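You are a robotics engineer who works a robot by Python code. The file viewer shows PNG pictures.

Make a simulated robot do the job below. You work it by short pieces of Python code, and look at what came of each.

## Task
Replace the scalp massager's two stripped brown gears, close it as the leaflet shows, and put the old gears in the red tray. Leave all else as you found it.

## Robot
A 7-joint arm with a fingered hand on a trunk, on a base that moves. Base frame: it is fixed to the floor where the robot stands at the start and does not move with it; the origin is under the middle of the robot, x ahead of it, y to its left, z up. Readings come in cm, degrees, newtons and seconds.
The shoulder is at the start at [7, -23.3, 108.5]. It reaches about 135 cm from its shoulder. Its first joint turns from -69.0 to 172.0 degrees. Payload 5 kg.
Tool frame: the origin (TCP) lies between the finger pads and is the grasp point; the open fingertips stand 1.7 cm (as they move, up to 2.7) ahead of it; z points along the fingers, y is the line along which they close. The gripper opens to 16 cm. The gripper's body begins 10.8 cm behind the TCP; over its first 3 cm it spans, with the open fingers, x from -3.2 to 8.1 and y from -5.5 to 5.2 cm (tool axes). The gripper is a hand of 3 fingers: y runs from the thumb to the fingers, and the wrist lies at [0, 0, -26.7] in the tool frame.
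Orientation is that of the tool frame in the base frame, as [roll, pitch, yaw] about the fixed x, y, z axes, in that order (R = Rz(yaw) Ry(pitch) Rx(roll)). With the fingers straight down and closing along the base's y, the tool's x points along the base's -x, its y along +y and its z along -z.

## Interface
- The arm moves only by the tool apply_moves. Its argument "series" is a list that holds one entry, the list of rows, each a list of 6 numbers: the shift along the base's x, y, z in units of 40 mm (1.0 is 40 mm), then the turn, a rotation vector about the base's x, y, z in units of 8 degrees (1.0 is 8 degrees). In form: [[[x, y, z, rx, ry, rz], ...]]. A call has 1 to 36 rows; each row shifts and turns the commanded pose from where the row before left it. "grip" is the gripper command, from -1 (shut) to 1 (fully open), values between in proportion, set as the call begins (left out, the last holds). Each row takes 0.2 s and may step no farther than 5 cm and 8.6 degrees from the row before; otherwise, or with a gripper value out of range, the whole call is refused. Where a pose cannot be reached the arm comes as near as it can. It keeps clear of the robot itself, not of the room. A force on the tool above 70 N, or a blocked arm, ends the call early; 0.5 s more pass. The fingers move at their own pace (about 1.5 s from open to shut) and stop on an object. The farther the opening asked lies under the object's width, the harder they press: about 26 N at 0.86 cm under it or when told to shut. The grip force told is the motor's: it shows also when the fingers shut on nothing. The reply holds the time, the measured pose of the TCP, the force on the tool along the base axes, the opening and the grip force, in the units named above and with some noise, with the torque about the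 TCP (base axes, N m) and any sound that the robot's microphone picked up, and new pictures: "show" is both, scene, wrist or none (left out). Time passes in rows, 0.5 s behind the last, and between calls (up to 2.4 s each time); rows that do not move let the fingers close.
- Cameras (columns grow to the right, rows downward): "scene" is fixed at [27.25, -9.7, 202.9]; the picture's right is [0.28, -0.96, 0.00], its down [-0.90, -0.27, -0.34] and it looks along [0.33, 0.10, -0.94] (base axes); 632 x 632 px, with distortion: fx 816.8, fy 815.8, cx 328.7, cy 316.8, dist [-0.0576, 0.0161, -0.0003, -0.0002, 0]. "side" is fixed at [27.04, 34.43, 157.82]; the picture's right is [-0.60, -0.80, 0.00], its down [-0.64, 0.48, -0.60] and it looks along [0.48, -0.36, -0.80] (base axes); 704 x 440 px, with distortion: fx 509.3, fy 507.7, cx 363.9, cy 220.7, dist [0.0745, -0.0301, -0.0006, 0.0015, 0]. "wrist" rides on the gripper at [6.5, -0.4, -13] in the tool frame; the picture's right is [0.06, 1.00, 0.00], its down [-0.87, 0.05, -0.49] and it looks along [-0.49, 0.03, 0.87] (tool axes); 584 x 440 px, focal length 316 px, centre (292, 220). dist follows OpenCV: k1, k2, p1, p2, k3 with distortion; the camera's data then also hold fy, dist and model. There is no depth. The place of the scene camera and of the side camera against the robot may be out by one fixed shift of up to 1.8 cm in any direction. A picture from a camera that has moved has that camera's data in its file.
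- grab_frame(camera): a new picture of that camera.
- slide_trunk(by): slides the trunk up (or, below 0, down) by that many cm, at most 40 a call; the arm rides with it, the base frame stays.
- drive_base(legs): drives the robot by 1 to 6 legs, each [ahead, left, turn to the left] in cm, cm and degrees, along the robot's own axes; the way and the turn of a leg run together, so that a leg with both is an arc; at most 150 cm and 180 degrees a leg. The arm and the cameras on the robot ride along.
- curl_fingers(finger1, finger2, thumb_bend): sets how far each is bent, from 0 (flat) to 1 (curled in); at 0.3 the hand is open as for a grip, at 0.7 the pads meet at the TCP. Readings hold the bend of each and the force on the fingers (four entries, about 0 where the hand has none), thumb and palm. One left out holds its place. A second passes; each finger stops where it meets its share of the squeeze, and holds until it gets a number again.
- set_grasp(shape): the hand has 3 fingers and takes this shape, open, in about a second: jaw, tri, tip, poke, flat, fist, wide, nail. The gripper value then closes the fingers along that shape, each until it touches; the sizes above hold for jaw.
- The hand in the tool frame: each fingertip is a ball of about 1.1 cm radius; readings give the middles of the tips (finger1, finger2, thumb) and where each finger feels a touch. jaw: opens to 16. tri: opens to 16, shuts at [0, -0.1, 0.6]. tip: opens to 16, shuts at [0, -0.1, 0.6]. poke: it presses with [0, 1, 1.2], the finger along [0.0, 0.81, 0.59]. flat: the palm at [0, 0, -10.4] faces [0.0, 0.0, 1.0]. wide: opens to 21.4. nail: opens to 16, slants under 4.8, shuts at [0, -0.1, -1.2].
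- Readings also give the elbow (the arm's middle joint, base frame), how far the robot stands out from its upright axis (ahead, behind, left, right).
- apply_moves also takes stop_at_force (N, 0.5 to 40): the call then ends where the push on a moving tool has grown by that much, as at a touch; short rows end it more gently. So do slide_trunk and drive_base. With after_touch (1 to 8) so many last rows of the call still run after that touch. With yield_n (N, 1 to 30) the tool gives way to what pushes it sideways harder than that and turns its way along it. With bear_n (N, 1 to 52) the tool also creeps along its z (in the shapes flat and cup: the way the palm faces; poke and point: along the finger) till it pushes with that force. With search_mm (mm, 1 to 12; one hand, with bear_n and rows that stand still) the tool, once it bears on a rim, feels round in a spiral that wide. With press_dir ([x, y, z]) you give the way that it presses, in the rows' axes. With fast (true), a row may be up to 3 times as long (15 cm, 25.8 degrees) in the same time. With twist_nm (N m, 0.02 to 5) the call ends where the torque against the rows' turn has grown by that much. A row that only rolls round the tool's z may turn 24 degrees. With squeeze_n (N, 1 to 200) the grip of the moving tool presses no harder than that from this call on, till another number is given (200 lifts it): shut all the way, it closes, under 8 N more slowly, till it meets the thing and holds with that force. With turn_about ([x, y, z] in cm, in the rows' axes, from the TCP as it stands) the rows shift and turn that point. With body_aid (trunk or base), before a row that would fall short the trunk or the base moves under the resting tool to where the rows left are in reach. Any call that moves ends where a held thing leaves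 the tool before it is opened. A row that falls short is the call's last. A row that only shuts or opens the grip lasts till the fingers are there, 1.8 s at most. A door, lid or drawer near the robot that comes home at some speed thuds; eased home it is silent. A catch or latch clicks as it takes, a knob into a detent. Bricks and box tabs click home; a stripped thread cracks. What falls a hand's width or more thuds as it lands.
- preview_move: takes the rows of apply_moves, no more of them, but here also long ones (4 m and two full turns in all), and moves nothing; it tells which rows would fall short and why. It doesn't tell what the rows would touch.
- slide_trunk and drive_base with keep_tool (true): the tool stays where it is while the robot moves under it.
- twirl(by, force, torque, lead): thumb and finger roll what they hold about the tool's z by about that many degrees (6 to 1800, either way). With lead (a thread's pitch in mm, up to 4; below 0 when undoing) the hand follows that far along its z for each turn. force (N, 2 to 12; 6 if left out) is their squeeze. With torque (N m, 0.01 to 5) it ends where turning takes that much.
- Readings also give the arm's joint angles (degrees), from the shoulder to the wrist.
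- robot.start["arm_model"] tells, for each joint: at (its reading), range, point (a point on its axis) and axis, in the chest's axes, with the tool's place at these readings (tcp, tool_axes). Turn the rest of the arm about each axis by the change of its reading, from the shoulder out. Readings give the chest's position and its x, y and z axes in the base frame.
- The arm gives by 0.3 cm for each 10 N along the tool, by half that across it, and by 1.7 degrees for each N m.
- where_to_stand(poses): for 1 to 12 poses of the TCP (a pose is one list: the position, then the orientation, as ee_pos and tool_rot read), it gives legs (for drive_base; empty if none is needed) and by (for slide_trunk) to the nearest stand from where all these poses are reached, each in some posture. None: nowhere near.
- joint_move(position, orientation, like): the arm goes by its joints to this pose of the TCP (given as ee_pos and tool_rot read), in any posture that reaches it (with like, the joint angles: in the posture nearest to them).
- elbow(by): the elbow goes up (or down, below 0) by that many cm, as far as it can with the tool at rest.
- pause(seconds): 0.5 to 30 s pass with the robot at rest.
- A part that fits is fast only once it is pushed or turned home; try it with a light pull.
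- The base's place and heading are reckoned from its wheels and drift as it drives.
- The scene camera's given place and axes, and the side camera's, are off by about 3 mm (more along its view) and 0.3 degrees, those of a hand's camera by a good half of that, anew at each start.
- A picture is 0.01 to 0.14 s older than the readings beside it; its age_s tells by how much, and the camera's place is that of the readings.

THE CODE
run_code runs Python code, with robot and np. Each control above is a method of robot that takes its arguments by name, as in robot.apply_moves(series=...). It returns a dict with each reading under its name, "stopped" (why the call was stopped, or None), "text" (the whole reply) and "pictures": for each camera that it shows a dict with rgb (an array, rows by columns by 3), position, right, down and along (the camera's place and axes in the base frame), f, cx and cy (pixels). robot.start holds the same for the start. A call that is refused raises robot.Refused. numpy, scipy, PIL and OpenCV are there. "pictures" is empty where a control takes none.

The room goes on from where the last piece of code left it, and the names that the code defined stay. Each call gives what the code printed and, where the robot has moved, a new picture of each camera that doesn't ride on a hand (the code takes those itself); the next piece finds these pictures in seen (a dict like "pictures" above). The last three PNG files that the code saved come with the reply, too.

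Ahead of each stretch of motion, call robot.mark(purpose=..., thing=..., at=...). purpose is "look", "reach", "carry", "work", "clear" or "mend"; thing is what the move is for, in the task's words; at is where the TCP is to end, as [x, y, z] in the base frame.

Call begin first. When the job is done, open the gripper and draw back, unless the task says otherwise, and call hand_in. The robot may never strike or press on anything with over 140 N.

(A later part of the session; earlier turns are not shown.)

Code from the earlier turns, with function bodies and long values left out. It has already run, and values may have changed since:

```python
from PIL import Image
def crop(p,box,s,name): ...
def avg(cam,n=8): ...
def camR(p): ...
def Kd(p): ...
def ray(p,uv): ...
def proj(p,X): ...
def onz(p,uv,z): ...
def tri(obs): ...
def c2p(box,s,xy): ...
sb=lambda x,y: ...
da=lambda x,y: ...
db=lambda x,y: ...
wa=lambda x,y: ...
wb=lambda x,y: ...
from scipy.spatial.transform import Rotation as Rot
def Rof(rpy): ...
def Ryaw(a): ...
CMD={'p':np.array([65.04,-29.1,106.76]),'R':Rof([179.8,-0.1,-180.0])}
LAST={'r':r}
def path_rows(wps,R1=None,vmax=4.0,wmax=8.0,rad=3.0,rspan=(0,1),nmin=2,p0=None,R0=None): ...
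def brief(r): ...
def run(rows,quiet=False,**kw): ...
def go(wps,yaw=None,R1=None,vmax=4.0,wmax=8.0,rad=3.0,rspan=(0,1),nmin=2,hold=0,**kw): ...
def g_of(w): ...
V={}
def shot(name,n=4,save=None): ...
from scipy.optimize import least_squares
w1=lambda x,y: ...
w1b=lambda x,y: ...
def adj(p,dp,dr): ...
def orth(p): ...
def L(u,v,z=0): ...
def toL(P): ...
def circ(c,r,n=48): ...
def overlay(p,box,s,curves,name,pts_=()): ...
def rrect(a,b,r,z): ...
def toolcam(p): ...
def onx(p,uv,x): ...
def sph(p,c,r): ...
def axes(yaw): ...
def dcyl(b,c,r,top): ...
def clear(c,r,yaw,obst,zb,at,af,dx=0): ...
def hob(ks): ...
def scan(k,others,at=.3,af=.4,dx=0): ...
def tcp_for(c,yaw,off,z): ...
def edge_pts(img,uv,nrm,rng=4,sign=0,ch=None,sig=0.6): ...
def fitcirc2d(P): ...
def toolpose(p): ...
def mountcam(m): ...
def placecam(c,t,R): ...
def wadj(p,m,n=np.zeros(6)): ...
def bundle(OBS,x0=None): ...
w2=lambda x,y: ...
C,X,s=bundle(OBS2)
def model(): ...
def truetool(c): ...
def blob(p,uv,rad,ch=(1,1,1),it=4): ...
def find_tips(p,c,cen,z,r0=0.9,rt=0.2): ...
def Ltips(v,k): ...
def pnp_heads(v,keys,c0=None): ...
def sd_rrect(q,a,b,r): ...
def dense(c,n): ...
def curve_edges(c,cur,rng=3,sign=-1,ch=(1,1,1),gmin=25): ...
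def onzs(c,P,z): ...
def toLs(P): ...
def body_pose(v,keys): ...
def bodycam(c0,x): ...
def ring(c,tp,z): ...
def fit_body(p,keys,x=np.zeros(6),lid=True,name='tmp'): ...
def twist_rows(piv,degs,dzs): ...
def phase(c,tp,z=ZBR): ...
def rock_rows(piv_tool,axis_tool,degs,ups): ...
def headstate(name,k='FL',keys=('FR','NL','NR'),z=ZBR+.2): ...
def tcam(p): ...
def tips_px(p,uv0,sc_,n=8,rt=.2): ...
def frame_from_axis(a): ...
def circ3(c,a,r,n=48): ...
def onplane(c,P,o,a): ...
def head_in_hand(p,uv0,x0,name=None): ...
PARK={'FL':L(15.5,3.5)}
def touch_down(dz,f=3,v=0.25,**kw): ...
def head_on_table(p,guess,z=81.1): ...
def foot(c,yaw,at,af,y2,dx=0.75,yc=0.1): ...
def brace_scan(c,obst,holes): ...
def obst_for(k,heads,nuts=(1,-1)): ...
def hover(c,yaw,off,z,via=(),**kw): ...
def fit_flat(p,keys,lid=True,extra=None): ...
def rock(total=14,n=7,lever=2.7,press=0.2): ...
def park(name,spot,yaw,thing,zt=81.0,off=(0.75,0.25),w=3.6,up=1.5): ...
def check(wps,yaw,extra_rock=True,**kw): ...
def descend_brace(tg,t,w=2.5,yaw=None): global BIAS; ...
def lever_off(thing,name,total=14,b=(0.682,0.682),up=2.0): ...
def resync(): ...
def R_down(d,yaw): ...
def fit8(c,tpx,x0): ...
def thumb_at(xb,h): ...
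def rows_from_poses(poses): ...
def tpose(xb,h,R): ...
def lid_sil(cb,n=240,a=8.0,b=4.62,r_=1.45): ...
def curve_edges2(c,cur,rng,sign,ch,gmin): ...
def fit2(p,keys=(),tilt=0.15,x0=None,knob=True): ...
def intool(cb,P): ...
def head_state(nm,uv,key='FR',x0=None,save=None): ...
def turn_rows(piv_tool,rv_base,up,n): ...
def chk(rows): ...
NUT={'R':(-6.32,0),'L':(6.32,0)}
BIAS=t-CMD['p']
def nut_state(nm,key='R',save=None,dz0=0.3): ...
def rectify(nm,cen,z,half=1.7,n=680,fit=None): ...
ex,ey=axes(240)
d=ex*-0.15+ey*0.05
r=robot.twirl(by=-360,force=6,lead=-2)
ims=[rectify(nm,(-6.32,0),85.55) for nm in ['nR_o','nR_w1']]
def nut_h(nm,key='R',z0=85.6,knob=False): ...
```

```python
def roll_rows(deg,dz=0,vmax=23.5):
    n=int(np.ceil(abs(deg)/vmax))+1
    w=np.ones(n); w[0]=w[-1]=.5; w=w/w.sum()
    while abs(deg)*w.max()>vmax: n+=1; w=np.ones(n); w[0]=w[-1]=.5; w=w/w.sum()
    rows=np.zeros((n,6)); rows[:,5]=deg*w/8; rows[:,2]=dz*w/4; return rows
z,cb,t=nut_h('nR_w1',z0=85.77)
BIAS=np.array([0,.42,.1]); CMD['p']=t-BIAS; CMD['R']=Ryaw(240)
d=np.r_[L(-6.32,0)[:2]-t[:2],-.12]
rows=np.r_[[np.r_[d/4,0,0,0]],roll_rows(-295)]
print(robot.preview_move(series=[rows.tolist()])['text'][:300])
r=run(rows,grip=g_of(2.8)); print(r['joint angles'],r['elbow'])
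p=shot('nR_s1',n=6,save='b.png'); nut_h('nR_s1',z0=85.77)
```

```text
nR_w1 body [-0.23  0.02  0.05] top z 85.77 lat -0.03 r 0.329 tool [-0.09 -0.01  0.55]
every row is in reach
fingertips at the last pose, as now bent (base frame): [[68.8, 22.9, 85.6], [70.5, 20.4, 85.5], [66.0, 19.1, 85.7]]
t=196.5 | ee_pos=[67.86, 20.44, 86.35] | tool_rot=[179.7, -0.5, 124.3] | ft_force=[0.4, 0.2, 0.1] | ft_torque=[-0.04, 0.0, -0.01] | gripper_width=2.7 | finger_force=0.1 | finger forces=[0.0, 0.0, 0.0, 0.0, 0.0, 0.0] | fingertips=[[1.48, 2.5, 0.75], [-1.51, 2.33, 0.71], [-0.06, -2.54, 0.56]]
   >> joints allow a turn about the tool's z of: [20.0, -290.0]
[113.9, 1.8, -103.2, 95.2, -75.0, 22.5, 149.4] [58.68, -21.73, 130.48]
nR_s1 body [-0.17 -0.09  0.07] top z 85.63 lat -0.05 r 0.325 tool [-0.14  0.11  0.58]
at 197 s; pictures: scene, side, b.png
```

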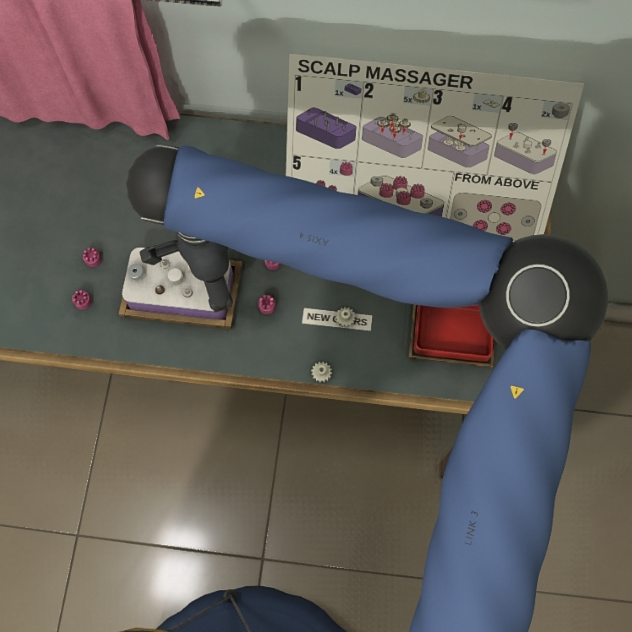

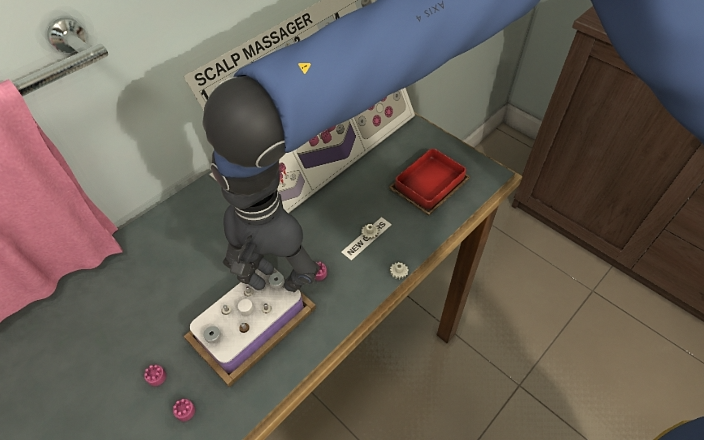

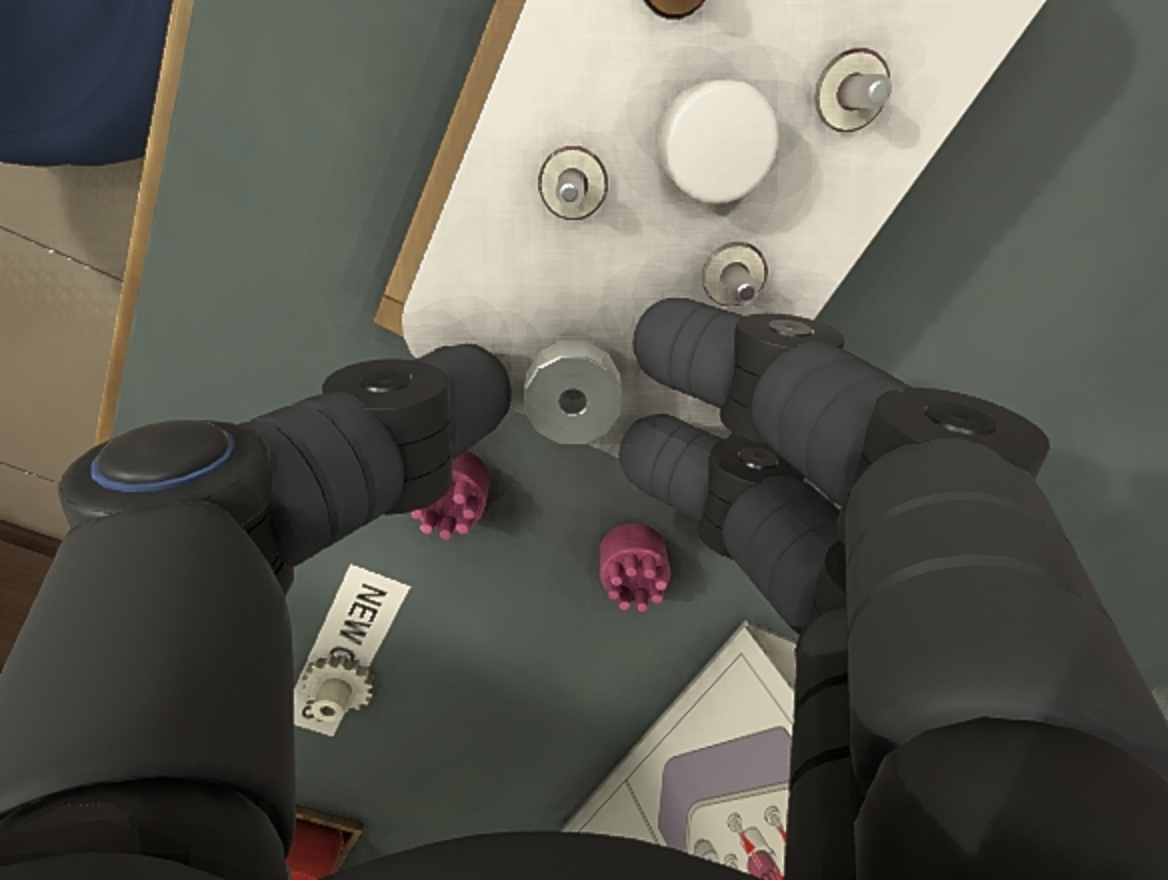

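```python
s=avg('side',24); s0=C['D']; print(s0.keys(), s0['rgb'].shape)
box=(195,265,310,375)
a=np.array(Image.fromarray(s0['rgb']).crop(box).resize((690,660),Image.BICUBIC)); b=np.array(Image.fromarray(s['rgb']).crop(box).resize((690,660),Image.BICUBIC))
Image.fromarray(np.hstack([a,b])).save('a.png')
for nm,im in [('start',s0),('now',s)]:
    c={**C['D'],'rgb':im['rgb']}
    for k in 'RL':
        uv=proj(c,L(*NUT[k],85.52)); q=blob(c,uv,2.0,(-1,-1,-1)); print(nm,k,np.round(uv,2),np.round(q,2))
print('per cm z',proj(C['D'],L(-6.32,0,86.52))-proj(C['D'],L(-6.32,0,85.52)),'per cm u',proj(C['D'],L(-5.32,0,85.52))-proj(C['D'],L(-6.32,0,85.52)),'per cm v',proj(C['D'],L(-6.32,1,85.52))-proj(C['D'],L(-6.32,0,85.52)))
p=shot('nR_s1',n=24)
ims=[]
for nm in ['nR_c','nR_w1','nR_s1']:
    im=rectify(nm,(-6.32,0),85.55,half=0.55,n=440,fit=fit2(V[nm],[],knob=False)).astype(float).mean(2)
    c=im[160:280,160:280]; lo,hi=np.percentile(c,1),np.percentile(c,90)
    ims.append((np.clip((im-lo+4)/(hi-lo+12),0,1)*255).astype(np.uint8))
Image.fromarray(np.hstack(ims)).save('b.png')
```

```text
dict_keys(['position', 'right', 'down', 'along', 'f', 'cx', 'cy', 'fy', 'dist', 'model', 'age_s', 'rgb']) (440, 704, 3)
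start R [275.73 278.33] [275.57 278.68]
start L [211.   332.27] [210.75 332.48]
now R [275.73 278.33] [275.64 278.69]
now L [211.   332.27] [211.16 332.91]
per cm z [-0.8879423  -3.17597023] per cm u [-4.76896614  3.97518621] per cm v [-4.07683055 -3.65310447]
at 197 s; pictures: a.png, b.png
```

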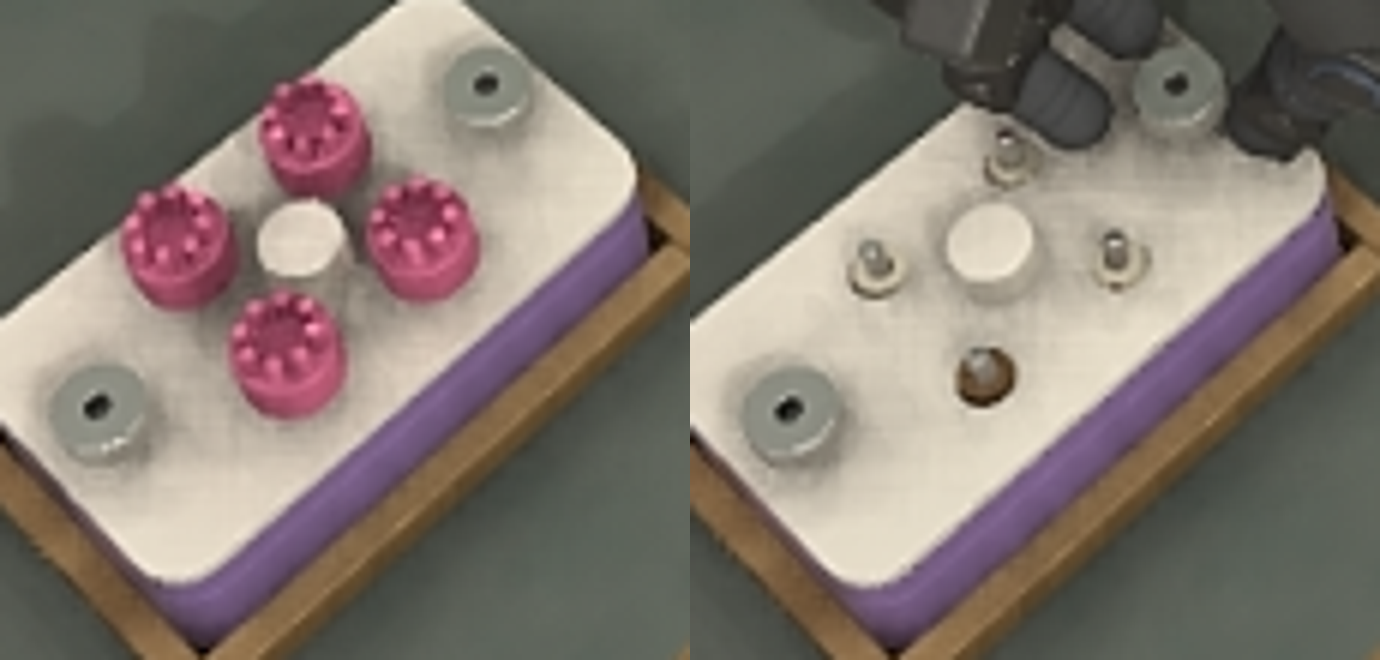

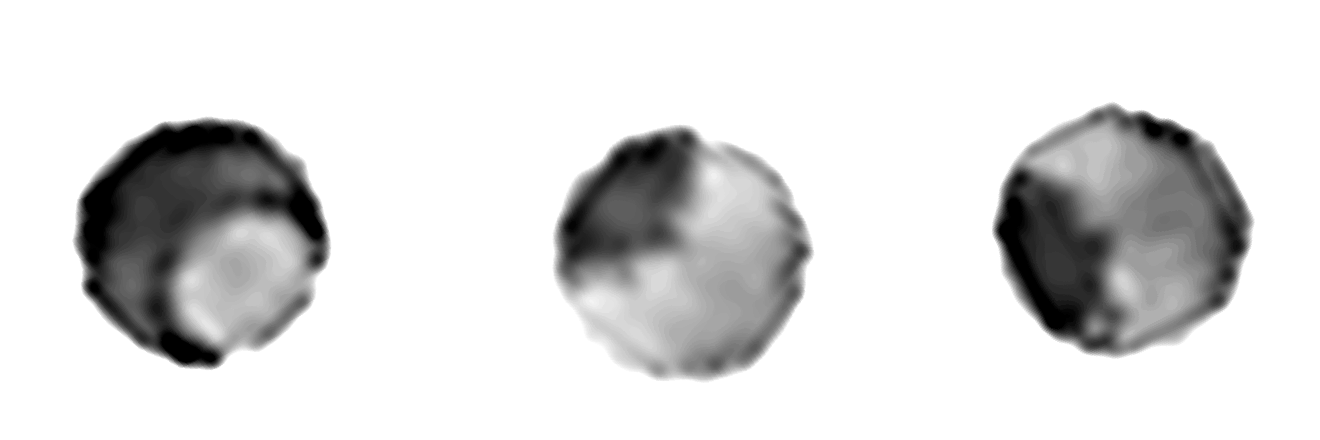

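```python
ex,ey=axes(-55); d=ex*-0.12+ey*0.05
r=run([[d[0]/4,d[1]/4,0,0,0,0]]+[[0]*6]*4,grip=-1,squeeze_n=9)
r=run(np.r_[roll_rows(315),np.zeros((3,6))],twist_nm=0.5); print(r['joint angles'],r['elbow'])
p=shot('nR_s2g',n=6)
r=run([[0]*6],grip=g_of(2.8))
p=shot('nR_s2',n=24,save='b.png'); nut_h('nR_s2',z0=85.85)
ims=[]
for nm in ['nR_w1','nR_s1','nR_s2']:
    im=rectify(nm,(-6.32,0),85.55,half=0.55,n=440,fit=fit2(V[nm],[],knob=False)).astype(float).mean(2)
    c=im[160:280,160:280]; lo,hi=np.percentile(c,1),np.percentile(c,90)
    ims.append((np.clip((im-lo+4)/(hi-lo+12),0,1)*255).astype(np.uint8))
Image.fromarray(np.hstack(ims)).save('a.png')
```

```text
t=198.0 | ee_pos=[68.05, 20.36, 86.18] | tool_rot=[179.8, -0.5, 124.5] | ft_force=[0.3, 0.2, -0.9] | ft_torque=[0.01, -0.04, -0.04] | gripper_width=1.32 | finger_force=6.4 | finger forces=[3.5, 1.6, 0.0, 0.0, 3.6, 0.0] | fingertips=[[1.41, 1.53, 0.64], [-1.43, 1.25, 0.58], [0.07, -2.23, 0.5]]
   >> mean force: [0.54, 0.16, 0.41]
   >> touch: [[1.07, 0.75, 0.68], [-0.61, 0.82, 0.64], [0.07, -1.18, 0.48]]
   >> joints allow a turn about the tool's z of: [20.0, -280.0]
t=202.1 | ee_pos=[68.01, 20.36, 86.23] | tool_rot=[179.9, -0.5, 79.7] | ft_force=[0.3, -2.4, 1.6] | ft_torque=[-0.05, -0.03, -0.02] | gripper_width=1.25 | finger_force=9.3 | finger forces=[7.3, 5.3, 0.1, 0.1, 7.3, 0.0] | fingertips=[[1.53, 1.39, 0.59], [-1.43, 1.14, 0.61], [0.07, -2.23, 0.5]]
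   >> mean force: [-0.12, -2.05, 0.31]
   >> touch: [[1.01, 0.9, 0.64], [-0.79, 0.75, 0.61], [0.04, -1.22, 0.42]]
   >> joints allow a turn about the tool's z of: [340.0, -20.0]
[140.4, -12.5, -138.8, 100.4, -22.1, 38.7, -144.4] [43.89, -8.92, 148.57]
t=203.4 | ee_pos=[68.11, 20.42, 86.32] | tool_rot=[179.9, -0.5, 79.7] | ft_force=[-0.1, -0.6, -0.3] | ft_torque=[0.0, -0.01, -0.02] | gripper_width=2.77 | finger_force=0.1 | finger forces=[0.0, 0.0, 0.0, 0.1, 0.1, 0.0] | fingertips=[[1.53, 2.49, 0.63], [-1.52, 2.52, 0.59], [-0.05, -2.59, 0.45]]
   >> mean force: [-0.05, -1.4, 0.74]
   >> joints allow a turn about the tool's z of: [340.0, -20.0]
nR_s2 body [-0.16 -0.15  0.06] top z 85.81 lat -0.05 r 0.329 tool [-0.07  0.06  0.39]
at 203 s; pictures: scene, side, b.png, a.png
```

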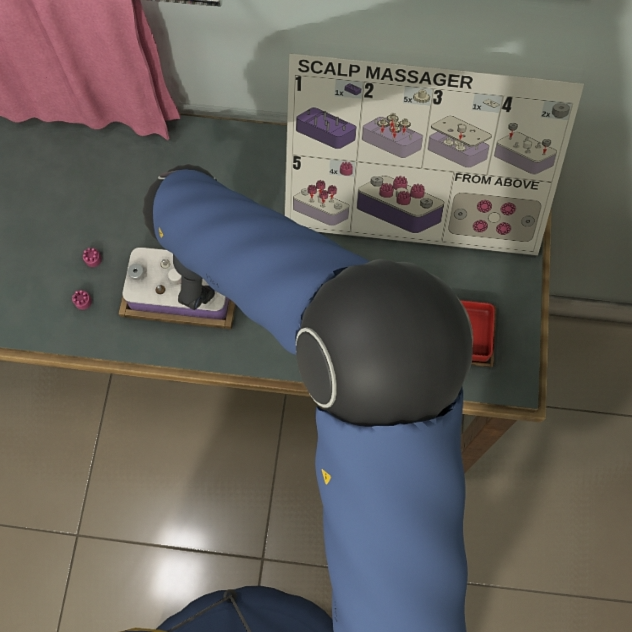

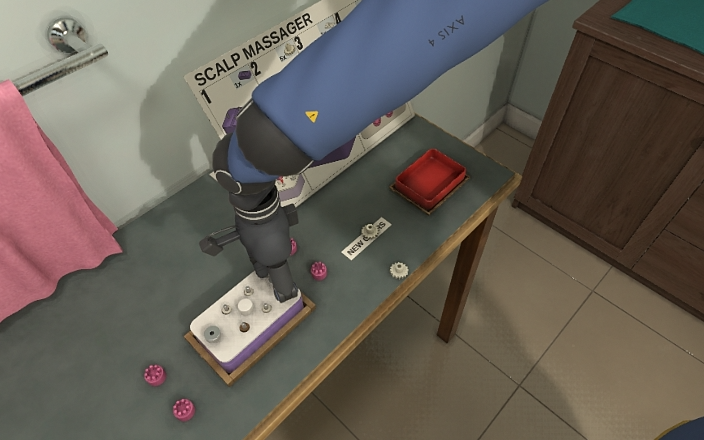

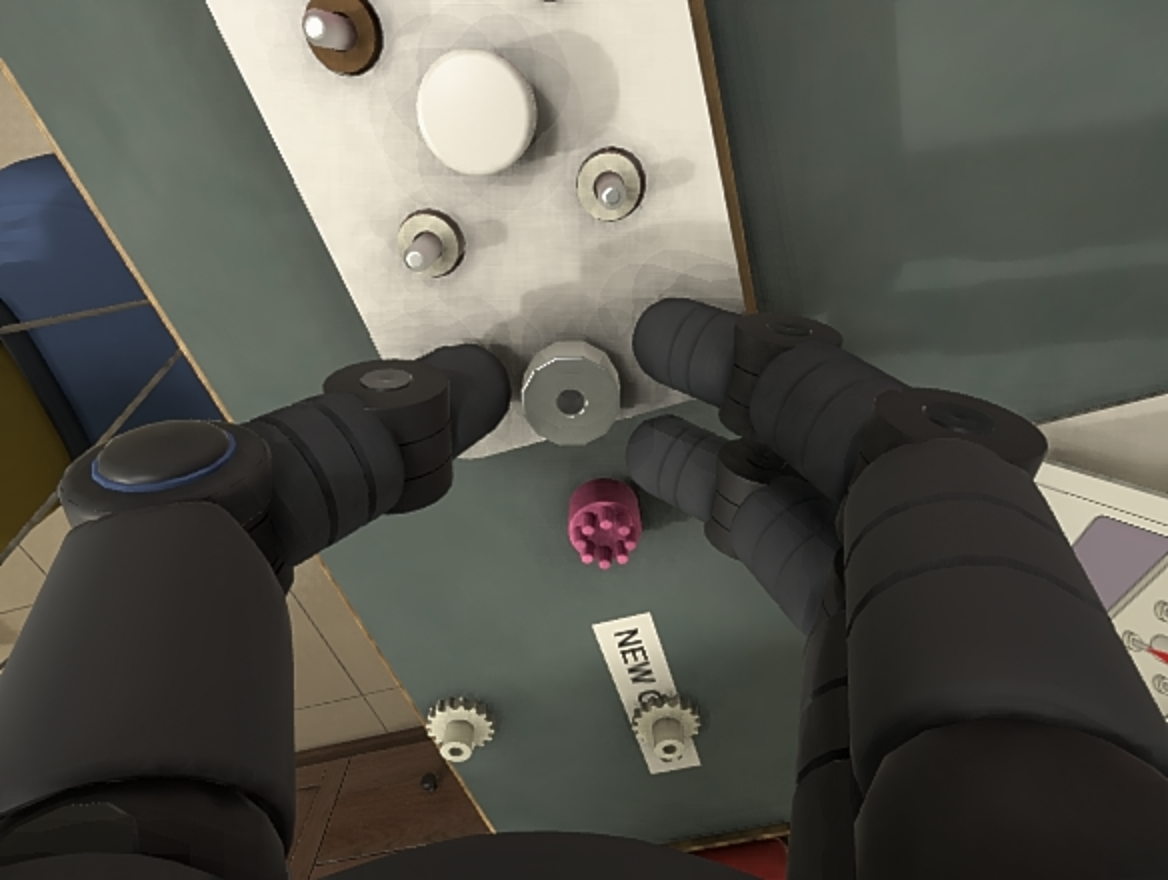

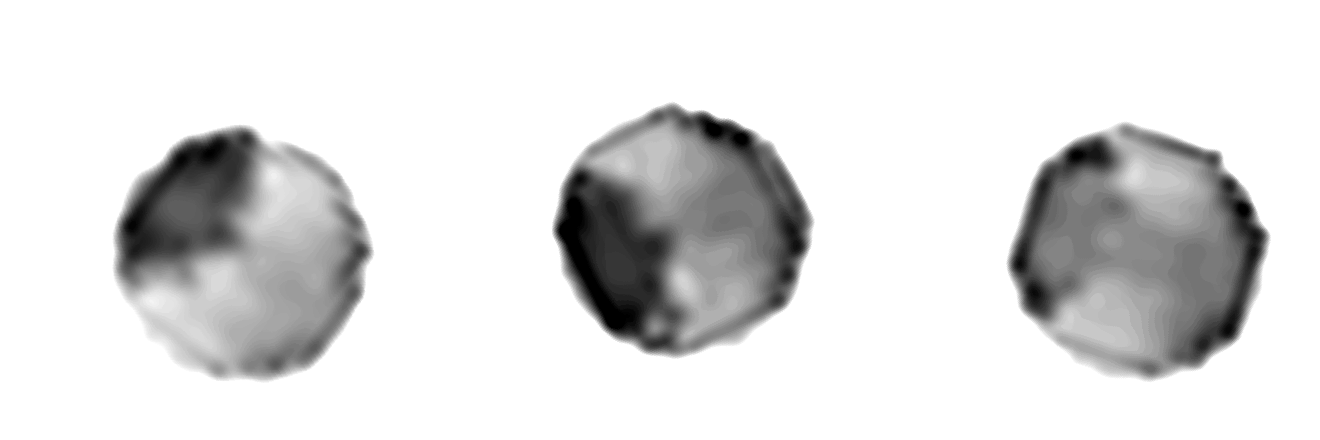

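```python
def yaw_now():
    ex=CMD['R'].apply([1,0,0]); return np.degrees(np.arctan2(ex[1],ex[0]))+180
def short(r,tag=''):
    extra=[l for l in r['text'].split('\n') if l.startswith(('heard','mean force','stopped'))]
    print(tag,r['t'],r['ee_pos'],r['tool_rot'][2],'Tz',r['ft_torque'][2],'w',r['gripper_width'],'ff',[r['finger forces'][i] for i in(0,1,4)],extra,r['stopped'] or '')
def undo_stroke(key,z0,tag,span=315,pull=0.2,back=True):
    if back:
        r=run(np.r_[np.zeros((1,6)) if LAST['r']['gripper_width']<2.3 else np.zeros((0,6)),roll_rows(-span,ST.get('dz',0))],grip=g_of(2.8),quiet=True); short(r,'back')
    p=shot(tag,n=4); z,cb,t=nut_h(tag,key,z0=z0)
    d=np.r_[L(*NUT[key])[:2]-t[:2],max(z+.33,86.15)-t[2]]; d[np.abs(d)<.07]=0
    if np.abs(d).max()>0.11: run([np.r_[d/4,0,0,0]],quiet=True)
    r=run(np.r_[np.zeros((1,6)),roll_rows(span,.09),[[0,0,pull/4,0,0,0]],np.zeros((3,6))],grip=-1,squeeze_n=9,quiet=True,twist_nm=.5); short(r,'turn')
    ST['dz']=-pull
    return r,z
ST={}
try:
    r,z=undo_stroke('R',85.76,'nR_s3')
except robot.Refused as e: print('refused',e)
p=shot('nR_s3e',save='b.png')
```

```text
back 207.0 [68.06, 20.41, 86.19] 124.6 Tz 0.02 w 2.78 ff [0.0, 0.0, 0.1] [] 
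nR_s3 body [-0.06 -0.15  0.04] top z 85.70 lat -0.04 r 0.326 tool [-0.1   0.07  0.49]
turn 212.4 [68.1, 20.46, 86.56] 79.6 Tz -0.05 w 1.12 ff [4.2, 4.4, 7.2] ['mean force: [-1.65, -0.48, -2.3]']
at 212 s; pictures: scene, side, b.png
```

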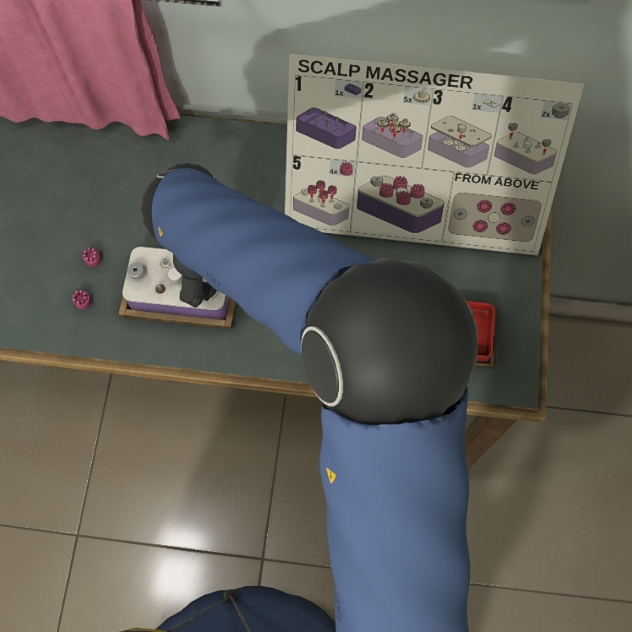

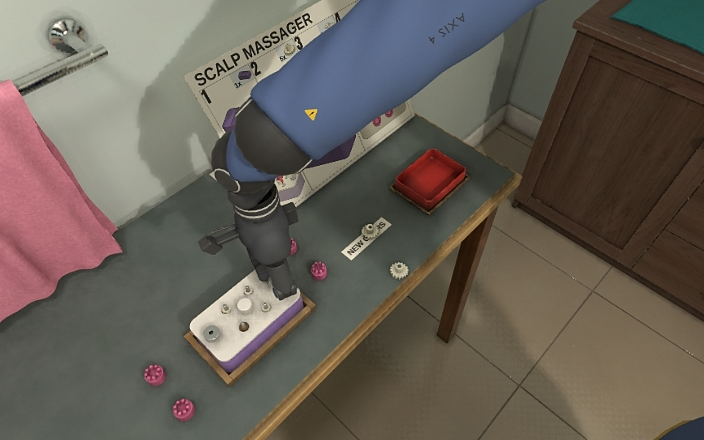

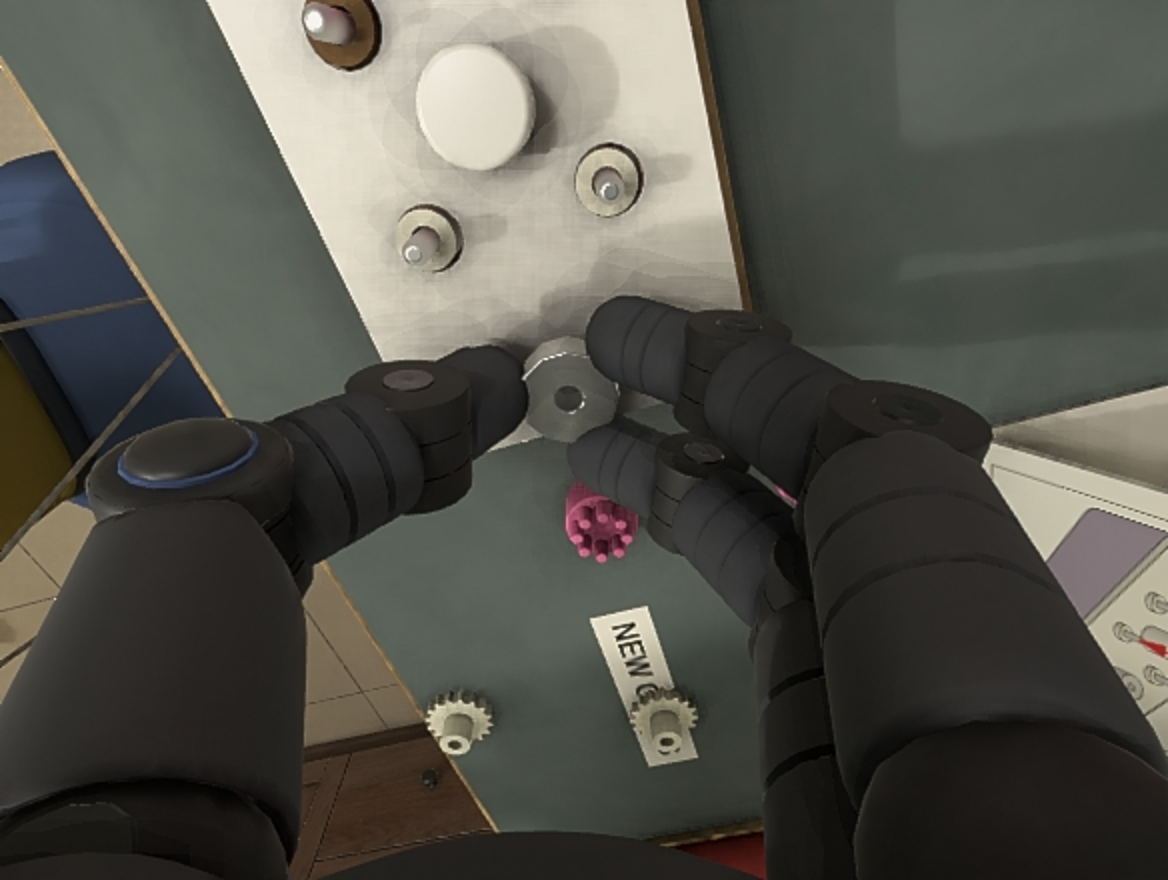

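```python
def fmean(r):
    return r.get('mean force',r['ft_force'])
for i in range(4,8):
    r,z=undo_stroke('R',z+.07,'nR_s%d'%i,pull=.17)
    if fmean(r)[2]>-0.9 or r['stopped'] or 'heard' in r['text']: break
p=shot('nR_se',save='b.png')
```

```text
back 217.1 [68.04, 20.28, 86.35] 124.4 Tz -0.01 w 2.75 ff [0.0, 0.0, 0.1] [] 
nR_s4 body [-0.09 -0.21 -0.06] top z 85.78 lat -0.05 r 0.331 tool [-0.06  0.01  0.66]
turn 222.7 [68.05, 20.39, 86.28] 79.7 Tz -0.02 w 1.07 ff [5.2, 2.9, 6.9] ['mean force: [-0.32, 3.41, -1.86]'] 
back 227.4 [68.18, 20.27, 86.34] 124.6 Tz 0.01 w 2.87 ff [0.0, 0.0, 0.0] [] 
nR_s5 body [ 0.03 -0.23  0.04] top z 85.87 lat -0.05 r 0.331 tool [-0.02 -0.03  0.41]
turn 232.4 [68.12, 20.42, 86.53] 79.7 Tz 0.01 w 1.24 ff [4.5, 2.6, 4.7] ['mean force: [0.32, -0.5, -0.22]']
at 233 s; pictures: scene, side, b.png
```

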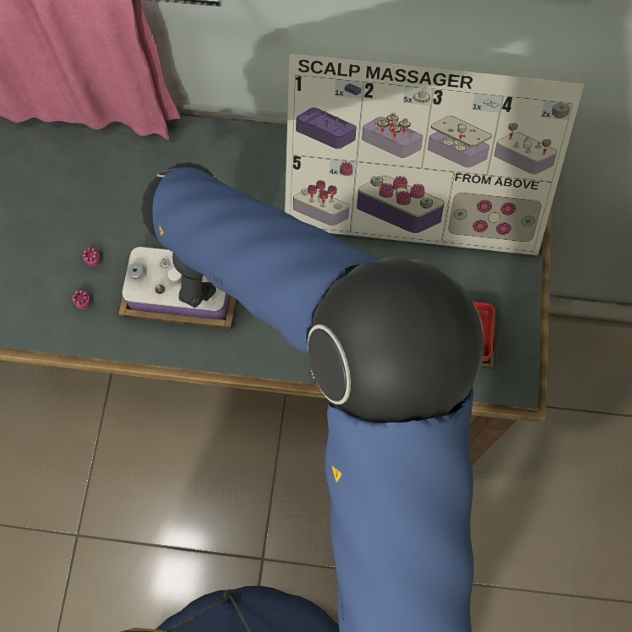

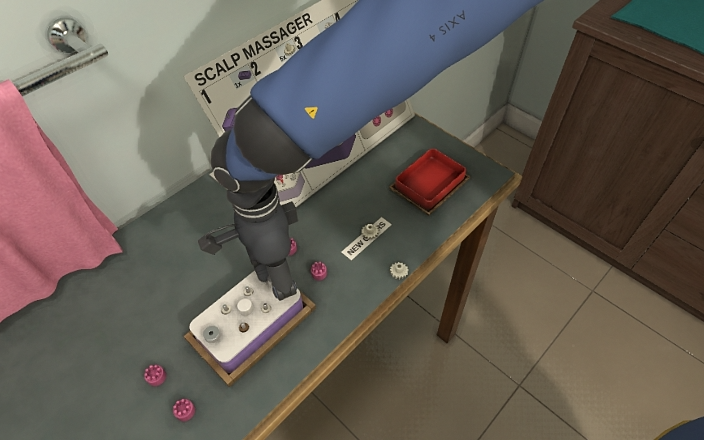

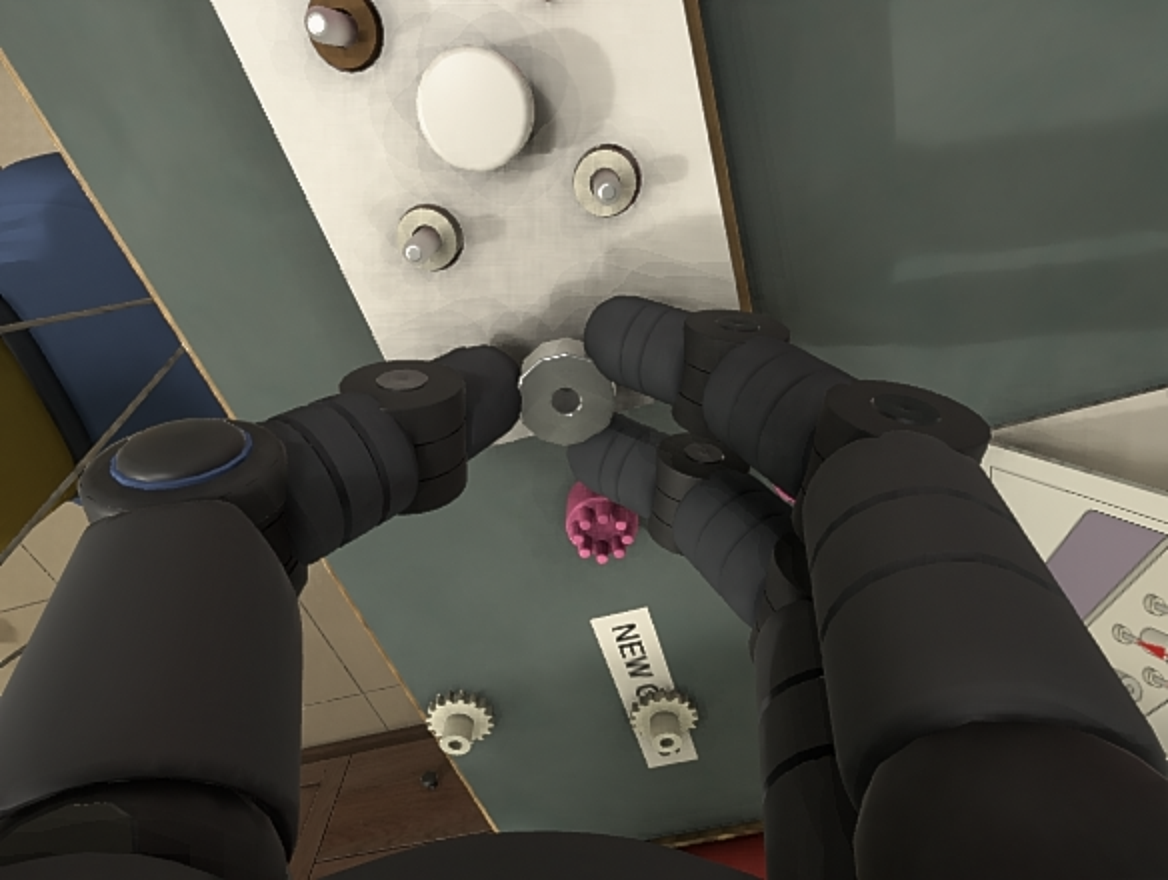

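```python
robot.mark(purpose='carry',thing='right grey nut: lift it off its stud',at=(CMD['p']+BIAS+[0,0,2]).tolist())
r=run([[0,0,.15/4,0,0,0],[0,0,.2/4,0,0,0]]); 
if r['ft_force'][2]>-1.5:
    r=go([CMD['p']+[0,0,1.8]],vmax=.8)
p=shot('nR_up',n=8,save='b.png')
Image.fromarray(p['rgb'][140:250,235:345]).resize((1100,1100),Image.BICUBIC).save('a.png')
```

```text
t=233.4 | ee_pos=[68.05, 20.28, 87.02] | tool_rot=[-179.9, -0.4, 79.6] | ft_force=[0.2, -0.9, 0.0] | ft_torque=[0.0, 0.02, 0.02] | gripper_width=1.23 | finger_force=6.3 | finger forces=[4.6, 2.5, 0.0, 0.1, 4.8, 0.0] | fingertips=[[1.46, 1.27, 0.6], [-1.51, 1.11, 0.54], [-0.02, -2.22, 0.46]]
   >> touch: [[0.98, 0.66, 0.54], [-0.73, 0.46, 0.62], [-0.09, -1.28, 0.55]]
   >> joints allow a turn about the tool's z of: [340.0, -30.0]
t=234.4 | ee_pos=[68.25, 20.45, 88.85] | tool_rot=[179.9, -0.5, 79.6] | ft_force=[0.1, 0.5, -0.2] | ft_torque=[0.04, 0.0, 0.0] | gripper_width=1.23 | finger_force=5.9 | finger forces=[4.5, 2.5, 0.0, 0.0, 4.7, 0.1] | fingertips=[[1.46, 1.27, 0.6], [-1.51, 1.11, 0.54], [-0.02, -2.22, 0.46]]
   >> touch: [[0.99, 0.63, 0.59], [-0.87, 0.46, 0.65], [-0.11, -1.2, 0.5]]
   >> joints allow a turn about the tool's z of: [340.0, -30.0]
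at 234 s; pictures: scene, side, b.png, a.png
```

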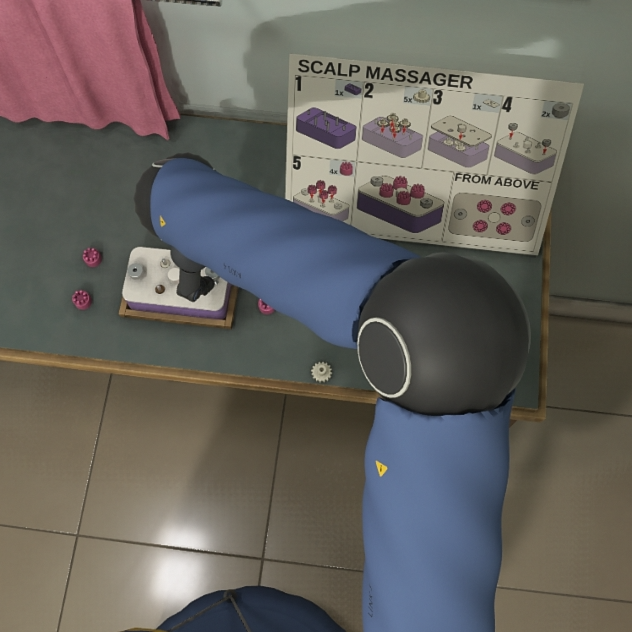

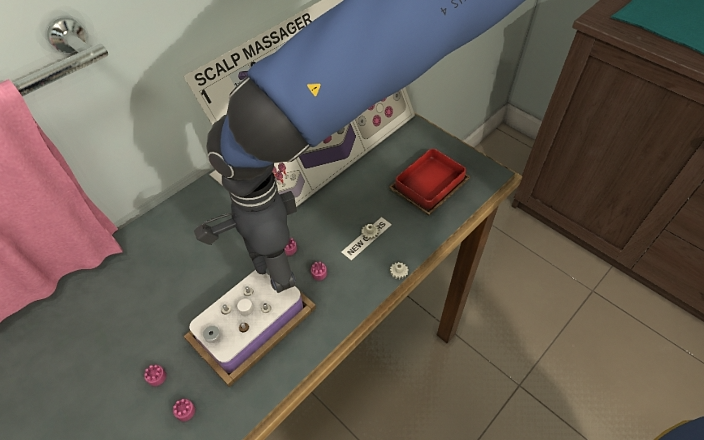

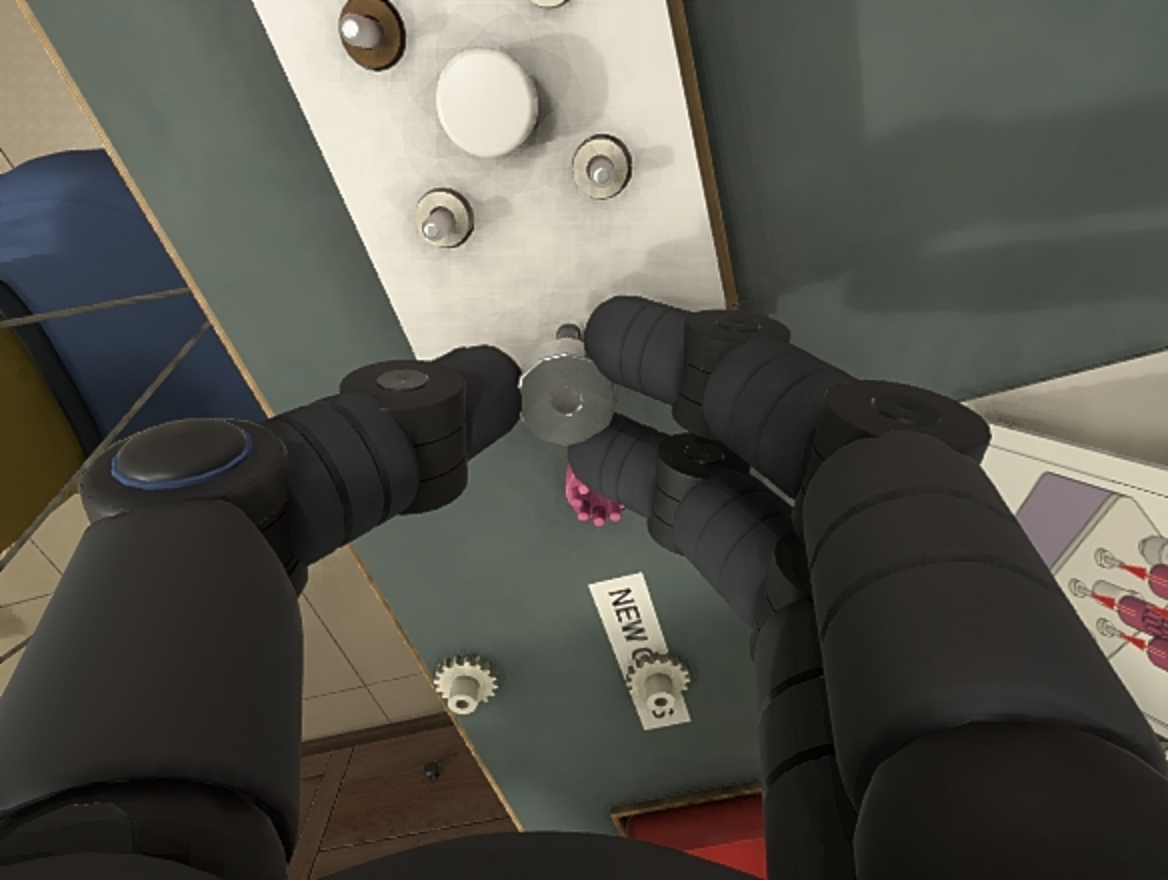

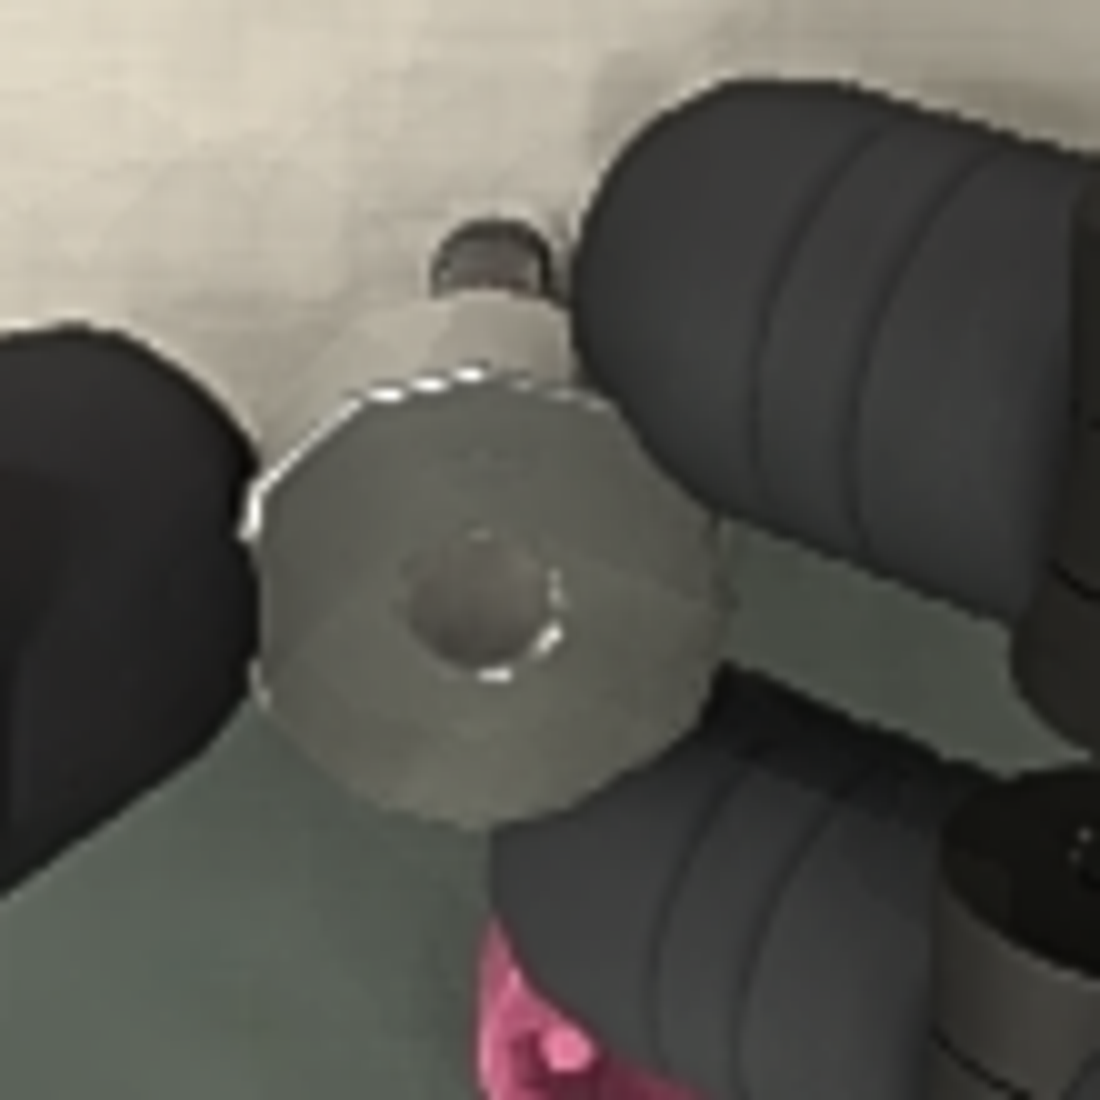

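```python
def set_on_table(thing,spot,yaw,off=(0,0),zc=80.98,w=3.2,top=90.0,vmax=3,wmax=8,fast=False,rspan=(0.03,.8),lead=2.0):
    tg=tcp_for(spot,yaw,off,0); tc=np.r_[tg[:2]-BIAS[:2],zc]
    robot.mark(purpose='carry',thing=thing+': set it on the table',at=(tc+BIAS).tolist())
    d=tc[:2]-CMD['p'][:2]; d/=np.linalg.norm(d)
    wps=[np.r_[CMD['p'][:2]+d*lead,top],np.r_[tc[:2],top-.7],tc+[0,0,.3]]
    rows,_,_=path_rows(wps,Ryaw(yaw),vmax=vmax,wmax=wmax,rad=2.5,rspan=rspan)
    rows=np.r_[rows,[[0,0,-.19/4,0,0,0],[0,0,-.11/4,0,0,0]]]; chk(rows)
    r=run(rows,quiet=True,**({'fast':True} if fast else {})); short(r,'down'); print(r['ft_force'])
    robot.mark(purpose='clear',thing=thing,at=(CMD['p']+BIAS+[0,0,3]).tolist())
    r=run([[0]*6],grip=g_of(w),quiet=True); short(r,'open')
    return r
def swing_rows(wps,yaw0,yaw1,vmax=3,wmax=20,rad=2.5,rspan=(0,1)):
    "path with a turn about z of any size"
    k=max(abs(yaw1-yaw0)/90,1e-6)
    rows,_,_=path_rows(wps,Rot.from_euler('z',(yaw1-yaw0)/k,degrees=True)*CMD['R'],vmax=vmax,wmax=wmax/k,rad=rad,rspan=rspan)
    rows[:,3:]*=k; return rows
print(yaw_now())
BIAS=np.array([0,.42,.1])
PARK['nR']=L(-3.8,10.3)
set_on_table('right grey nut',PARK['nR'],190,off=(0,-.1),top=89.6)
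p=shot('nR_parked',save='a.png')
tg=np.r_[L(6.32,0)[:2],88.0]
robot.mark(purpose='reach',thing='left grey nut',at=(tg-[0,0,1.85]).tolist())
wps=[np.r_[CMD['p'][:2],89.3],np.r_[(tg-BIAS)[:2],89.6],tg-BIAS]
rows=swing_rows(wps,190,-55,vmax=3,wmax=22,rspan=(.22,.97)); print(len(rows)); chk(rows)
r=run(rows,fast=True)
p=shot('nL_h',save='b.png'); nut_h('nL_h','L',85.52)
```

```text
259.9999999999999
down 238.2 [77.51, 24.53, 81.42] 9.8 Tz 0.0 w 1.33 ff [4.7, 2.5, 4.8] [] 
[-0.1, 0.0, -1.4]
open 239.4 [77.51, 24.53, 81.46] 9.8 Tz 0.02 w 3.27 ff [0.1, 0.0, 0.1] ['mean force: [0.0, -0.04, -0.21]'] 
20
t=243.9 | ee_pos=[65.76, 32.91, 88.15] | tool_rot=[179.7, -0.6, 124.6] | ft_force=[0.1, -0.7, -0.1] | ft_torque=[-0.02, 0.02, 0.0] | gripper_width=3.25 | finger_force=0.0 | finger forces=[0.1, 0.0, 0.1, 0.0, 0.0, 0.2] | fingertips=[[1.47, 2.78, 0.58], [-1.48, 2.71, 0.62], [0.0, -2.78, 0.38]]
   >> joints allow a turn about the tool's z of: [20.0, -130.0]
nL_h body [-0.09 -0.02  0.  ] top z 85.62 lat -0.07 r 0.328 tool [-0.11  0.09  2.55]
at 244 s; pictures: scene, side, a.png, b.png
```

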